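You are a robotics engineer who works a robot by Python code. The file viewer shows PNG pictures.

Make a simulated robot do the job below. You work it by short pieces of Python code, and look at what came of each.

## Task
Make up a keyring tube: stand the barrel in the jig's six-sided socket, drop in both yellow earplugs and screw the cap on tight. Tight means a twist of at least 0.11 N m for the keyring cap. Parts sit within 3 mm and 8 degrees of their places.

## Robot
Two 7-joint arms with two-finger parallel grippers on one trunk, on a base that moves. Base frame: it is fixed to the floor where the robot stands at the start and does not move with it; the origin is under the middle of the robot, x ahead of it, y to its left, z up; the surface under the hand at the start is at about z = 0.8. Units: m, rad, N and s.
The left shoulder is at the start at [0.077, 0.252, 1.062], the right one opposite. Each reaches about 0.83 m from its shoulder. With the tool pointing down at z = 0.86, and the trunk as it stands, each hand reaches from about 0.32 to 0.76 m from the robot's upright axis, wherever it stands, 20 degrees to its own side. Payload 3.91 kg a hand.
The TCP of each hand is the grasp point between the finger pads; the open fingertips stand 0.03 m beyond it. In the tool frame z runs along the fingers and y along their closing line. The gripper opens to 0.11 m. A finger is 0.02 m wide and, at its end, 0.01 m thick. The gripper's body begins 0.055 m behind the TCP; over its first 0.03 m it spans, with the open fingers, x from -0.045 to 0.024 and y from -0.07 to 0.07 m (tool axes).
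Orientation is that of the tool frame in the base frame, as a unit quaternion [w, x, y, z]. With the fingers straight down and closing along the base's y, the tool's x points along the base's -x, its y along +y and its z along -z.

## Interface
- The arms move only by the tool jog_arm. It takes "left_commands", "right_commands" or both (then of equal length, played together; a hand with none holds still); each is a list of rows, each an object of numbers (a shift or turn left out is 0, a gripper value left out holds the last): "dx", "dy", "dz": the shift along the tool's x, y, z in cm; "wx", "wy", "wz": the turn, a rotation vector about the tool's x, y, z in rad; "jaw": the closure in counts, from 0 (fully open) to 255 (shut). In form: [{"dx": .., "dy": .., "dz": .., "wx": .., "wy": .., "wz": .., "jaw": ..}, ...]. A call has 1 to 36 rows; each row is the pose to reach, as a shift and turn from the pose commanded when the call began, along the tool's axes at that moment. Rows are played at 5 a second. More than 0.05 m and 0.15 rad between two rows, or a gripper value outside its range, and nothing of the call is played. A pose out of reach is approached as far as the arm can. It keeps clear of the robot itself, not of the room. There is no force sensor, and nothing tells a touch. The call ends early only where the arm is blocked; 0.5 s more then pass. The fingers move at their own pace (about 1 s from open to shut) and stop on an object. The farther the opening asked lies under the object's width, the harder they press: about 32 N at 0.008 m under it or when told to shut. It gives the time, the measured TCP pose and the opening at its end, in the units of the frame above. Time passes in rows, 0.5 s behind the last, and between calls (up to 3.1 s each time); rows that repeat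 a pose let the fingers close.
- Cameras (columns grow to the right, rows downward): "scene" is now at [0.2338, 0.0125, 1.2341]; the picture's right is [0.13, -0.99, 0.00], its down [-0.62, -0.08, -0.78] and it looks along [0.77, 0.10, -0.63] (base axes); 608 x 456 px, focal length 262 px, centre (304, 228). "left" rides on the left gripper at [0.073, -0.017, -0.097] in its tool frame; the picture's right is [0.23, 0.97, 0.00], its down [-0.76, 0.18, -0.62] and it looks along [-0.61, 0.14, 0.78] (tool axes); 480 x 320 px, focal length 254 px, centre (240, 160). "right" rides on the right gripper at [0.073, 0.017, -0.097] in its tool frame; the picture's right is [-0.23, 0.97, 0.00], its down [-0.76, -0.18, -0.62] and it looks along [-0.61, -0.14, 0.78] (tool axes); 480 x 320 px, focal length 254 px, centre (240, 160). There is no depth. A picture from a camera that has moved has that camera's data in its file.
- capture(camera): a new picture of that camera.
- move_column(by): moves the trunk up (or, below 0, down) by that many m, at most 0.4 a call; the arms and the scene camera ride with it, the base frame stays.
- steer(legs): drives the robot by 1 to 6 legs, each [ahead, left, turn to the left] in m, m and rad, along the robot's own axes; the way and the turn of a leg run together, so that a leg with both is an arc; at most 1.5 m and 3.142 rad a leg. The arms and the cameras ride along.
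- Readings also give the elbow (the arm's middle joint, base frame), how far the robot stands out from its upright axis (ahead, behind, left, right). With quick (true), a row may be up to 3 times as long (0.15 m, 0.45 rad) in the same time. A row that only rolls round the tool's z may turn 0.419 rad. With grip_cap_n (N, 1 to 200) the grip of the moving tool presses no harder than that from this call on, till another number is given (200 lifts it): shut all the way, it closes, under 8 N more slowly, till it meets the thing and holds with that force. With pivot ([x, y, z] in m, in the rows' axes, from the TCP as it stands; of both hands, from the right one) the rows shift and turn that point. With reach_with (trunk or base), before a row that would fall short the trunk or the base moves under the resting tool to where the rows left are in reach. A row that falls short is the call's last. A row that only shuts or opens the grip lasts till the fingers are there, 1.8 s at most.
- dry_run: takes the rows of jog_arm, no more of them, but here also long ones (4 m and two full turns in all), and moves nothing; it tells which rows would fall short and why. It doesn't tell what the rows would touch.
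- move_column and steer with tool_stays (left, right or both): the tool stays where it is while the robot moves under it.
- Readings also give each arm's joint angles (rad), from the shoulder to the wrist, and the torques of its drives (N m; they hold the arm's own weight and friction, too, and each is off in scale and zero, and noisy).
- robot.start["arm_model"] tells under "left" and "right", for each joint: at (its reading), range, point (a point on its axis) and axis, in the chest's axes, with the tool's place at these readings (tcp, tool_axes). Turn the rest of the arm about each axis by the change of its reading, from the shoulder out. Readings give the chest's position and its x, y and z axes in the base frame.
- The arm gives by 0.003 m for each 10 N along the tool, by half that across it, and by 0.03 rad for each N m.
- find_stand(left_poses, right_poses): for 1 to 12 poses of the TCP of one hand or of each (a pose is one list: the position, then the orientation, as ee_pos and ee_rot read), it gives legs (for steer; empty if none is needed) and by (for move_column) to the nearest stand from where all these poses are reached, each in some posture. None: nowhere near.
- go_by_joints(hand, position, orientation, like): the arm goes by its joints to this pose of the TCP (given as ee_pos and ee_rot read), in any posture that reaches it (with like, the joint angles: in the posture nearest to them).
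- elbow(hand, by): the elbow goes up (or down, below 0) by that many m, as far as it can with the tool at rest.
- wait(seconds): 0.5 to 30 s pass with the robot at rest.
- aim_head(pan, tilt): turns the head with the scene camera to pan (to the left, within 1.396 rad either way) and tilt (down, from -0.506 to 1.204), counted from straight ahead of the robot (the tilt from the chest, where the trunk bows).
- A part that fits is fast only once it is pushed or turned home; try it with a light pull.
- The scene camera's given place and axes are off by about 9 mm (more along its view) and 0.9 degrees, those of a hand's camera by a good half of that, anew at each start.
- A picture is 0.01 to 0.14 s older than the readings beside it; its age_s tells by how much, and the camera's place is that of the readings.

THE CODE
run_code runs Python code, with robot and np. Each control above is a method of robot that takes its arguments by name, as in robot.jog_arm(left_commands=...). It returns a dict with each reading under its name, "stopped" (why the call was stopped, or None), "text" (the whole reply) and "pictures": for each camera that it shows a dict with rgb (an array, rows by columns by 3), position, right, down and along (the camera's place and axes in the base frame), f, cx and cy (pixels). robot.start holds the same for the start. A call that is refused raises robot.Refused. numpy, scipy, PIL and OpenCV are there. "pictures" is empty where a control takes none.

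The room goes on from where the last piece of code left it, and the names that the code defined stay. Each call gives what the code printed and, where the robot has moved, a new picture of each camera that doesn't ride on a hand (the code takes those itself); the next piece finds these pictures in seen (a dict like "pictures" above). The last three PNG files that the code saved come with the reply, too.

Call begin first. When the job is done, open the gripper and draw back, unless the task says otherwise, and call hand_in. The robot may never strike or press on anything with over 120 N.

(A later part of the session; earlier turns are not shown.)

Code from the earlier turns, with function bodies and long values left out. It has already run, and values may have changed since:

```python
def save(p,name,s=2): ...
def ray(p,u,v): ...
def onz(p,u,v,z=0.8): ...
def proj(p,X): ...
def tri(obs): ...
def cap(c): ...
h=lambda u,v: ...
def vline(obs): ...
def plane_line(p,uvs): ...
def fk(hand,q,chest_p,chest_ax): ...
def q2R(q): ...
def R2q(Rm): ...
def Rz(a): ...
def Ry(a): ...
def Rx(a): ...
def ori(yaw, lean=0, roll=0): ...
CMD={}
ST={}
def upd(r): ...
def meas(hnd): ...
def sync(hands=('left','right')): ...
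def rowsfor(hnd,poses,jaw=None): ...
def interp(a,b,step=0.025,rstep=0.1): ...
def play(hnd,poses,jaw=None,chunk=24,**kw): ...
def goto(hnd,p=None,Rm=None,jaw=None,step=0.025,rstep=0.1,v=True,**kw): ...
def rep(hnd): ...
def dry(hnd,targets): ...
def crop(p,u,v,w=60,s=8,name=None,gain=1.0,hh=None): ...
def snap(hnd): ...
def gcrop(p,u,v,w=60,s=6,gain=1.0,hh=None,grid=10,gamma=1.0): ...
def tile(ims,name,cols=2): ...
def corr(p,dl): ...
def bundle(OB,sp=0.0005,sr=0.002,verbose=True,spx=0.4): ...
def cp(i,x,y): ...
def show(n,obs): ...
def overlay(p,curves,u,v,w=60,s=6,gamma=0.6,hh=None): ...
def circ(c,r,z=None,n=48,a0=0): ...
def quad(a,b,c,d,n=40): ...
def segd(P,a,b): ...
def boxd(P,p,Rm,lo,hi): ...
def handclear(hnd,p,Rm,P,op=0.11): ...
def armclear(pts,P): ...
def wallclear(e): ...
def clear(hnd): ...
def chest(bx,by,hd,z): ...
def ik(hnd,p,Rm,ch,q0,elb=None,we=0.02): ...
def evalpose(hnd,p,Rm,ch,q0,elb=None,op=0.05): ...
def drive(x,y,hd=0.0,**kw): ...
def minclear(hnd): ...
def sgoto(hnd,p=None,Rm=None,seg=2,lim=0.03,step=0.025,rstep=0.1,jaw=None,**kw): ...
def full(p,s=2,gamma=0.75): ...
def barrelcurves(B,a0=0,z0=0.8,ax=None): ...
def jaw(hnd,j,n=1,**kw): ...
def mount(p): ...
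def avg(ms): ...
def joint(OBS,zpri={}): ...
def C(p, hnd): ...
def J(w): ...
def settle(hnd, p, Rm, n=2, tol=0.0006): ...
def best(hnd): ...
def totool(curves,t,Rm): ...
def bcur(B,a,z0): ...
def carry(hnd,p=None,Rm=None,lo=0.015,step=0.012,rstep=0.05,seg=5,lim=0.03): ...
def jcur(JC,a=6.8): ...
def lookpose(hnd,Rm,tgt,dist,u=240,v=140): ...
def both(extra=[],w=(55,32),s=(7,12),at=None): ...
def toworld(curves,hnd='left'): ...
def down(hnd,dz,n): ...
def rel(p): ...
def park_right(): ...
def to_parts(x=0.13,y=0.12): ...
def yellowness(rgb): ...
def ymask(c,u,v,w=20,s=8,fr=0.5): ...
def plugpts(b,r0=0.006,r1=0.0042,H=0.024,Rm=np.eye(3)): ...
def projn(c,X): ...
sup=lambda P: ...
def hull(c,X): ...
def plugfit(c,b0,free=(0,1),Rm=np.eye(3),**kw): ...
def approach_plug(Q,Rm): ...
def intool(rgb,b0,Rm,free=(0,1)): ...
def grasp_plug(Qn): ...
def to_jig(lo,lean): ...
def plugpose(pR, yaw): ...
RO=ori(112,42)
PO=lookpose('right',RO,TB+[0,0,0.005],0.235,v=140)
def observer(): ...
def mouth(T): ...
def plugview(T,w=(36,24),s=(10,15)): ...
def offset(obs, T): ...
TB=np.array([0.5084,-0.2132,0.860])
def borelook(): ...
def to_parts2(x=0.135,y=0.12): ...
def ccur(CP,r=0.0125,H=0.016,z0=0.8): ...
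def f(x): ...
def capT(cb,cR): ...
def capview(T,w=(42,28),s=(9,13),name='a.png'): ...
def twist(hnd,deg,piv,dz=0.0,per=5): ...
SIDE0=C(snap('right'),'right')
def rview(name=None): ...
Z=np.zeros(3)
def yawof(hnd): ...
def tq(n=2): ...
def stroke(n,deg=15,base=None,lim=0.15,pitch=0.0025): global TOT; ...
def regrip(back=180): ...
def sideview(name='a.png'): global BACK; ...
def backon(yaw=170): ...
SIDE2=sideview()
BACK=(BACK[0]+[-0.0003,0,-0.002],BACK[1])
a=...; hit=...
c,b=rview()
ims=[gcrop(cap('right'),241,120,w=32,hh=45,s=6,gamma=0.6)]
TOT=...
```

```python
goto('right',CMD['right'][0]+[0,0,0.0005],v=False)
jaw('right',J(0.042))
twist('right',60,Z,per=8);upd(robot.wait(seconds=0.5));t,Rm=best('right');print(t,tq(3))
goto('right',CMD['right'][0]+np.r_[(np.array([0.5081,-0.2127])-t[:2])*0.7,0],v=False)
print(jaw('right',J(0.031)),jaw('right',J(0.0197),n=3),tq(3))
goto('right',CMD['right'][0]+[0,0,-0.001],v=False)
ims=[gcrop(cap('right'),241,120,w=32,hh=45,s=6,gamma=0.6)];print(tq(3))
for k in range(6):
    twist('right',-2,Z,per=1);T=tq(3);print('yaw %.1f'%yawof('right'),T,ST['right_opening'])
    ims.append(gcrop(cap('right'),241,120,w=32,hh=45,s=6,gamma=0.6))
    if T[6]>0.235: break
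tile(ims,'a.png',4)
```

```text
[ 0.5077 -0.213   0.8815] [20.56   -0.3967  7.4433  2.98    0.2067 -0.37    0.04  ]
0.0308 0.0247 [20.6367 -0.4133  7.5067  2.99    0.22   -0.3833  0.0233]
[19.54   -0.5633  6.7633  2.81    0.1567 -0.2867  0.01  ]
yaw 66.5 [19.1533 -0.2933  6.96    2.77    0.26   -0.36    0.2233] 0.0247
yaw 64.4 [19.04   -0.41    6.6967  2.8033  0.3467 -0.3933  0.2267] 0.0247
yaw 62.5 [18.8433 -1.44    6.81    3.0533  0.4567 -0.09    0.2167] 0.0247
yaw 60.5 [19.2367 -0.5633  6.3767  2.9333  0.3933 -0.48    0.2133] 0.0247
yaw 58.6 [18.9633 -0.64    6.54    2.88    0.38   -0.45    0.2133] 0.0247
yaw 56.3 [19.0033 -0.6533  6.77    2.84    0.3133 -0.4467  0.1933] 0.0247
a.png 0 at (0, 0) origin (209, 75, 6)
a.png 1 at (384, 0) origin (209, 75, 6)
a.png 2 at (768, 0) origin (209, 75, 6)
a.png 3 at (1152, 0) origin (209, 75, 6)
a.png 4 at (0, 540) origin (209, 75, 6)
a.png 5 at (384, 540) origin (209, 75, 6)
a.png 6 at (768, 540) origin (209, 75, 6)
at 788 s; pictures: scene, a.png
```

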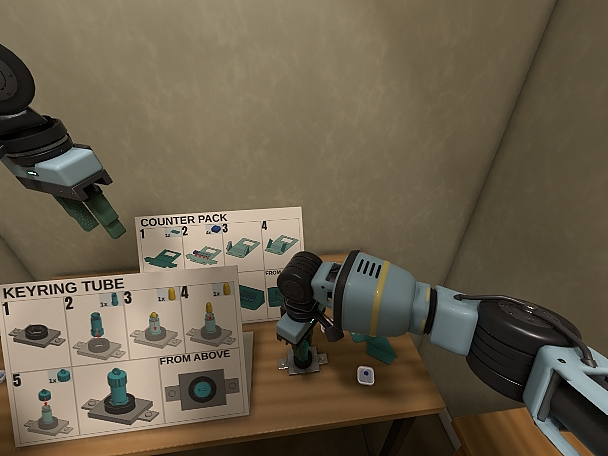

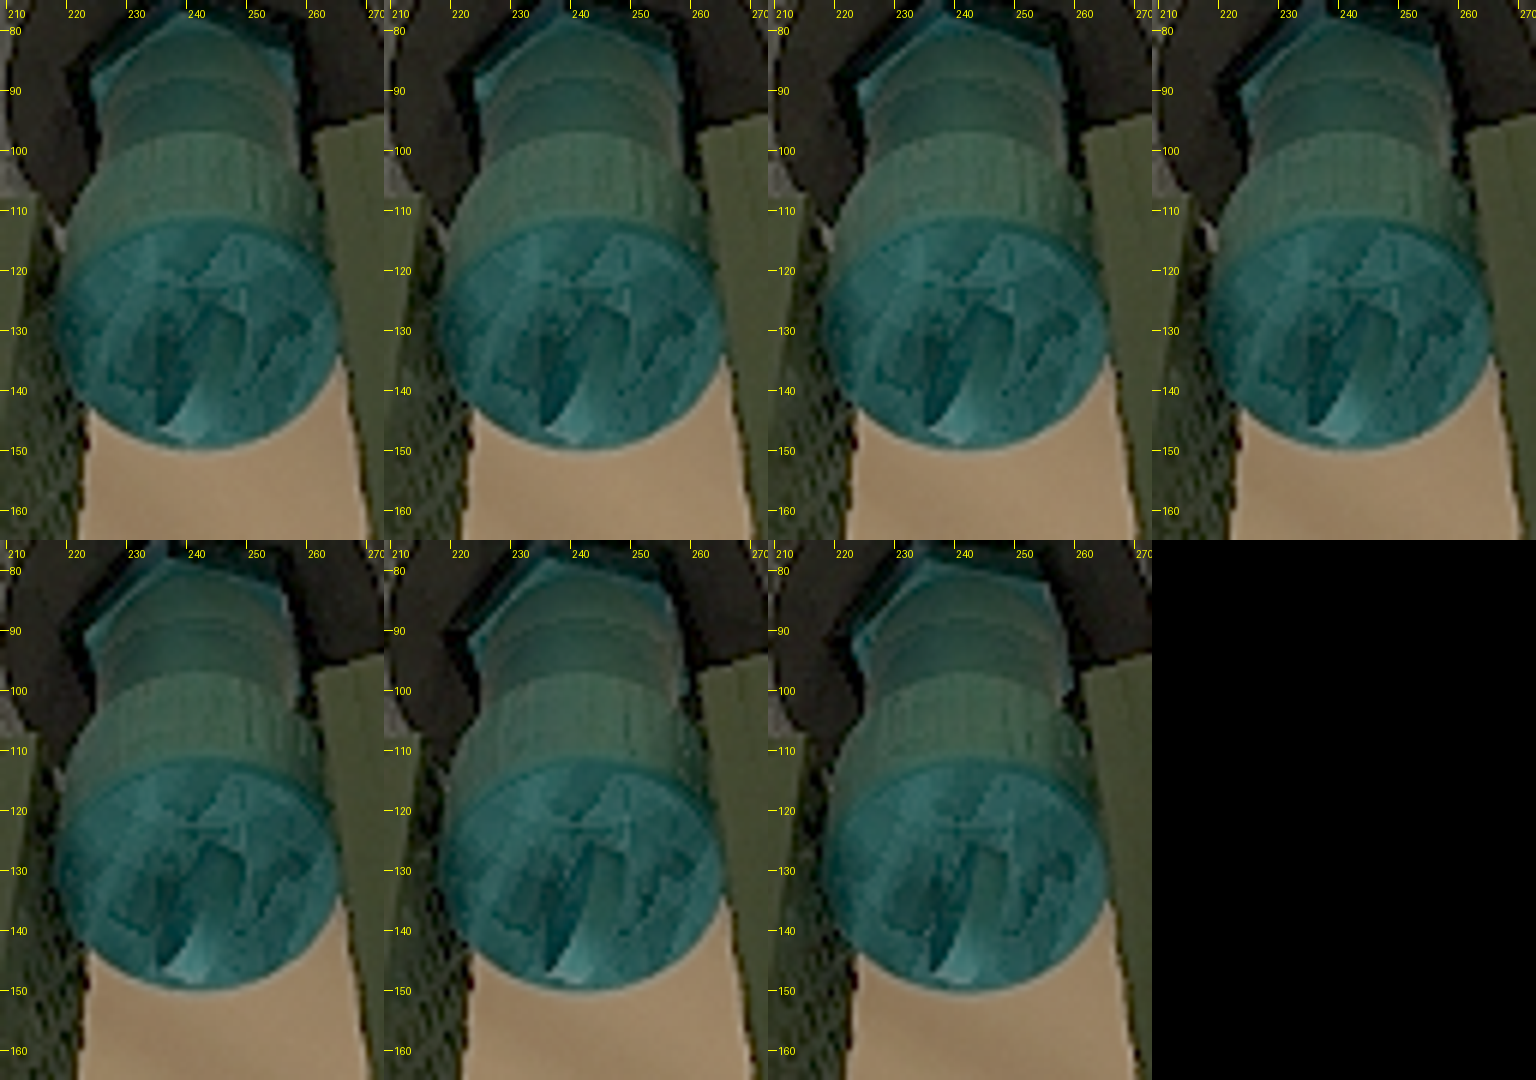

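```python
jaw('right',J(0.05))
goto('right',CMD['right'][0]+[0,0,0.07],v=False,step=0.012)
goto('right',PO+[-0.005,-0.02,0.07],ori(105,25),v=False);jaw('right',0)
goto('right',PO,RO)
SIDE3=C(snap('right'),'right')
tile([overlay(k,[],*proj(k,TB-[0,0,0.014]),w=30,hh=46,s=10) for k in (SIDE0,SIDE2,SIDE3)],'a.png',3)
park_right()
robot.aim_head(pan=0.3,tilt=0.6);SF=cap('scene');save(SF,'b.png')
full(cap('left')).save('c.png')
```

```text
right pos [ 0.5351 -0.316   0.9013] err mm [0.9 0.4 4.5] rot err [ 0.1 -0.3  0.2] open 0.1099 elbow [0.3193, -0.5934, 1.0609] q [1.37, 0.454, -1.136, 1.183, 1.789, -1.391, -1.4]
a.png 0 at (0, 0) origin (207, 71, 10)
a.png 1 at (600, 0) origin (205, 71, 10)
a.png 2 at (1200, 0) origin (205, 70, 10)
right pos [ 0.3328 -0.4921  1.2033] err mm [-0.3  0.8  3.3] rot err [ 0.2 -0.2  0.2] open 0.1099 elbow [0.2161, -0.7581, 1.2491] q [2.047, 1.093, -1.059, 2.224, 2.032, -1.93, 0.206]
at 801 s; pictures: scene, a.png, b.png, c.png
```

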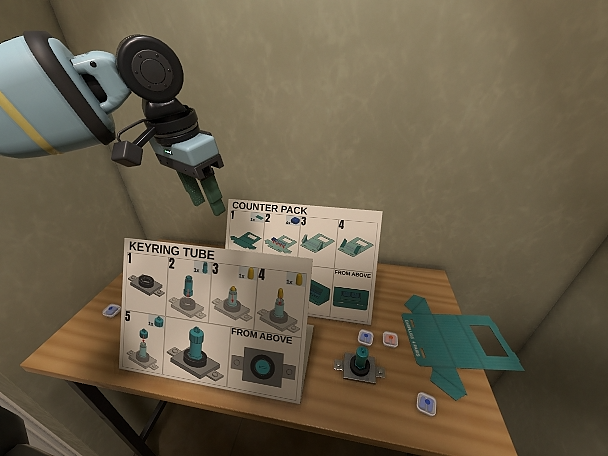

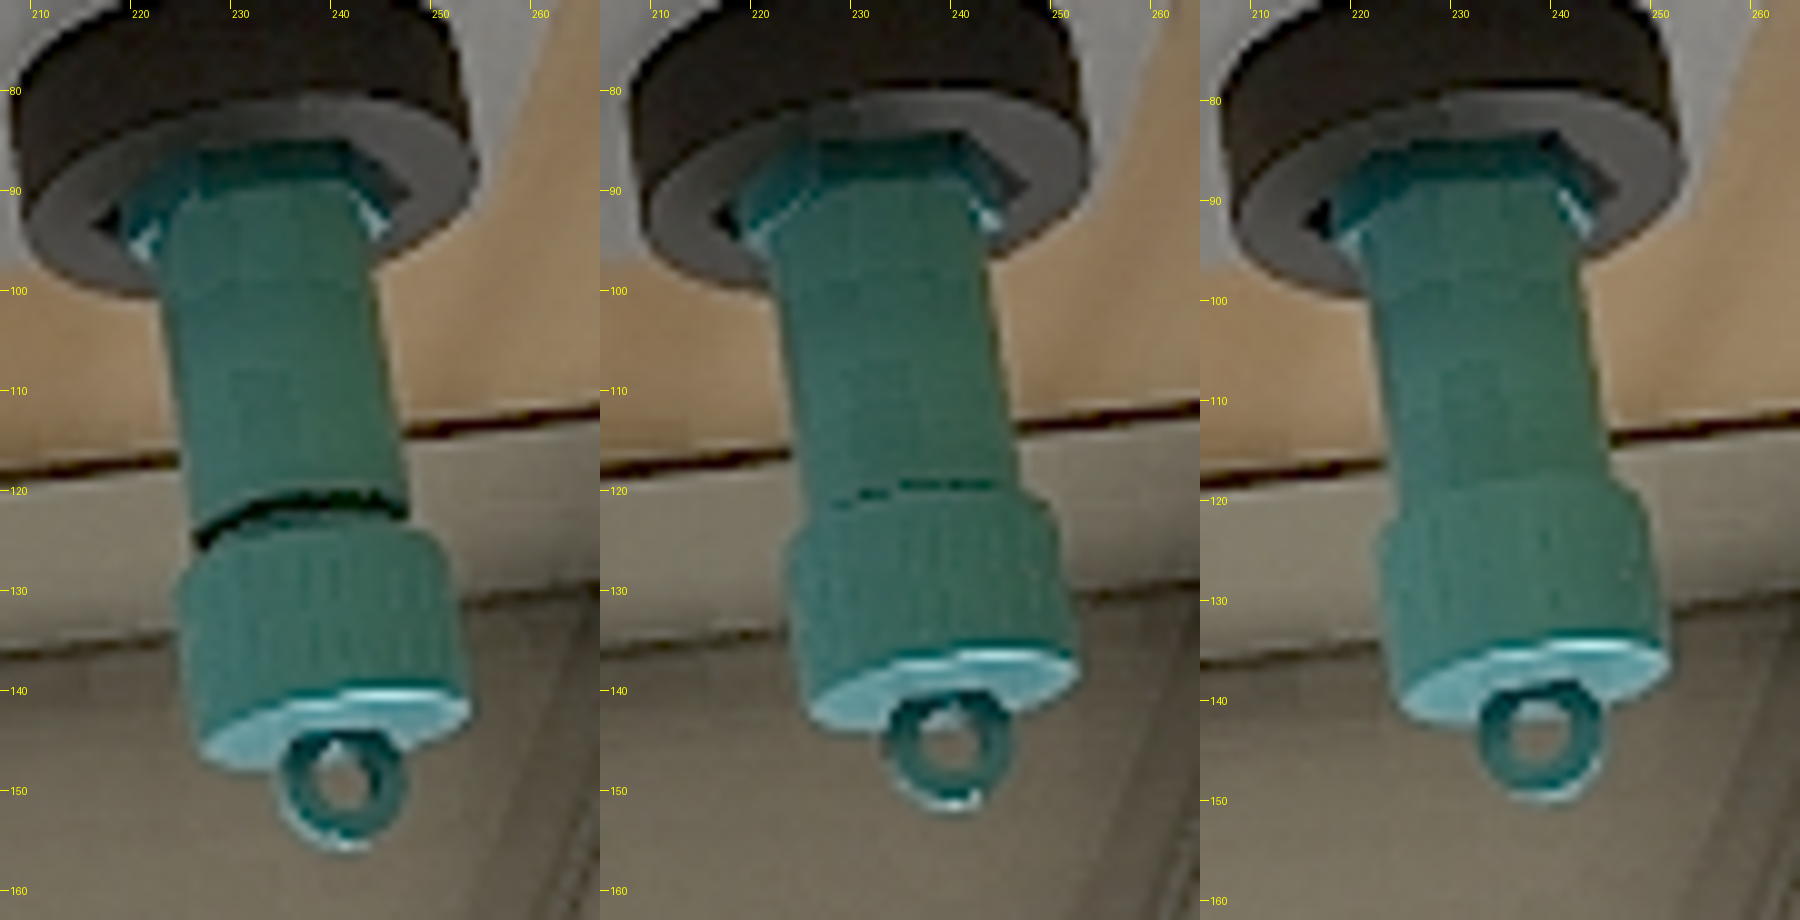

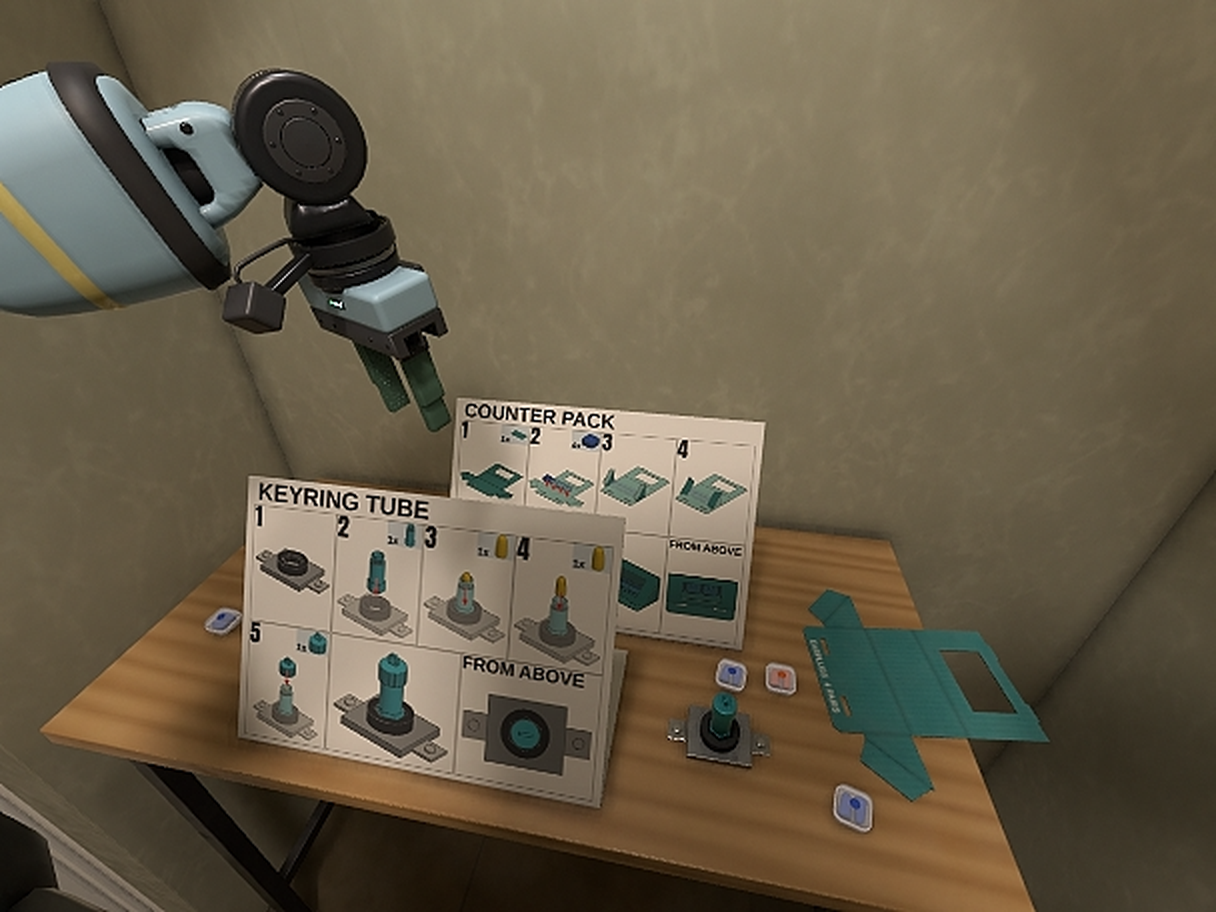

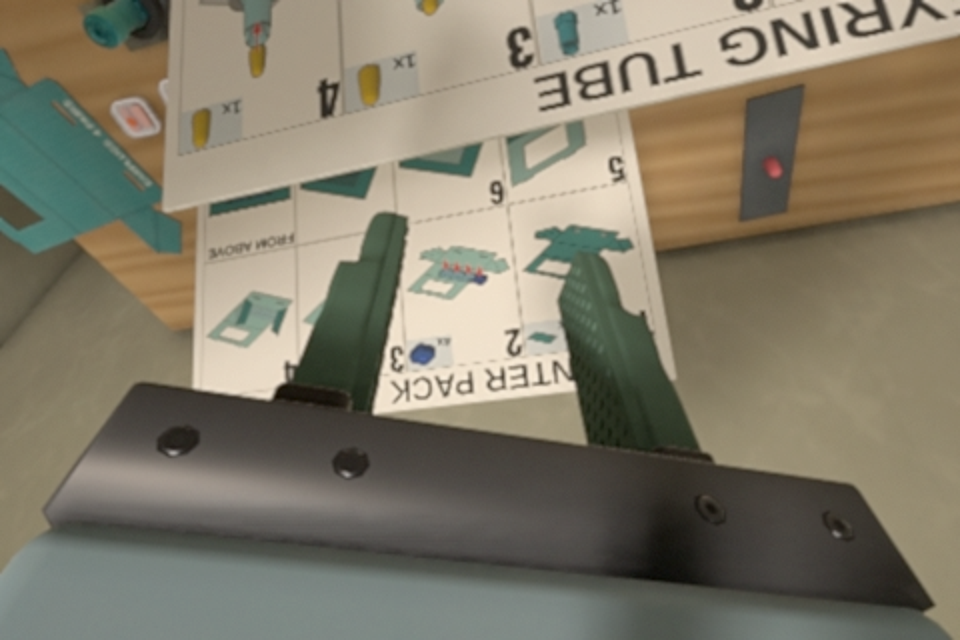

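```python
print(jaw('left',0));rep('left');rep('right')
```

```text
0.1094
left pos [0.501  0.0981 1.2   ] err mm [-0.3  0.5  0. ] rot err [0.1 0.1 0. ] open 0.1094 elbow [0.2329, 0.2871, 1.3017] q [2.379, 0.958, -1.686, 1.677, 1.812, -1.658, 0.377]
right pos [ 0.333  -0.4908  1.202 ] err mm [-0.1  2.1  2. ] rot err [ 0.3 -0.   0.3] open 0.1099 elbow [0.218, -0.7554, 1.2468] q [2.044, 1.091, -1.061, 2.222, 2.032, -1.93, 0.204]
at 802 s; pictures: scene
```

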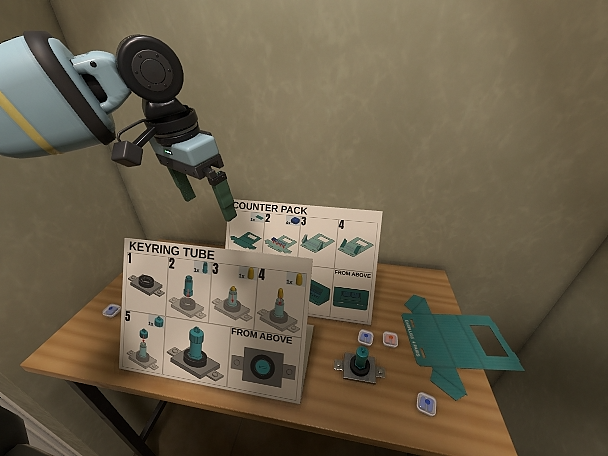

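Request:
hand_in()

```text
Handed in.
```

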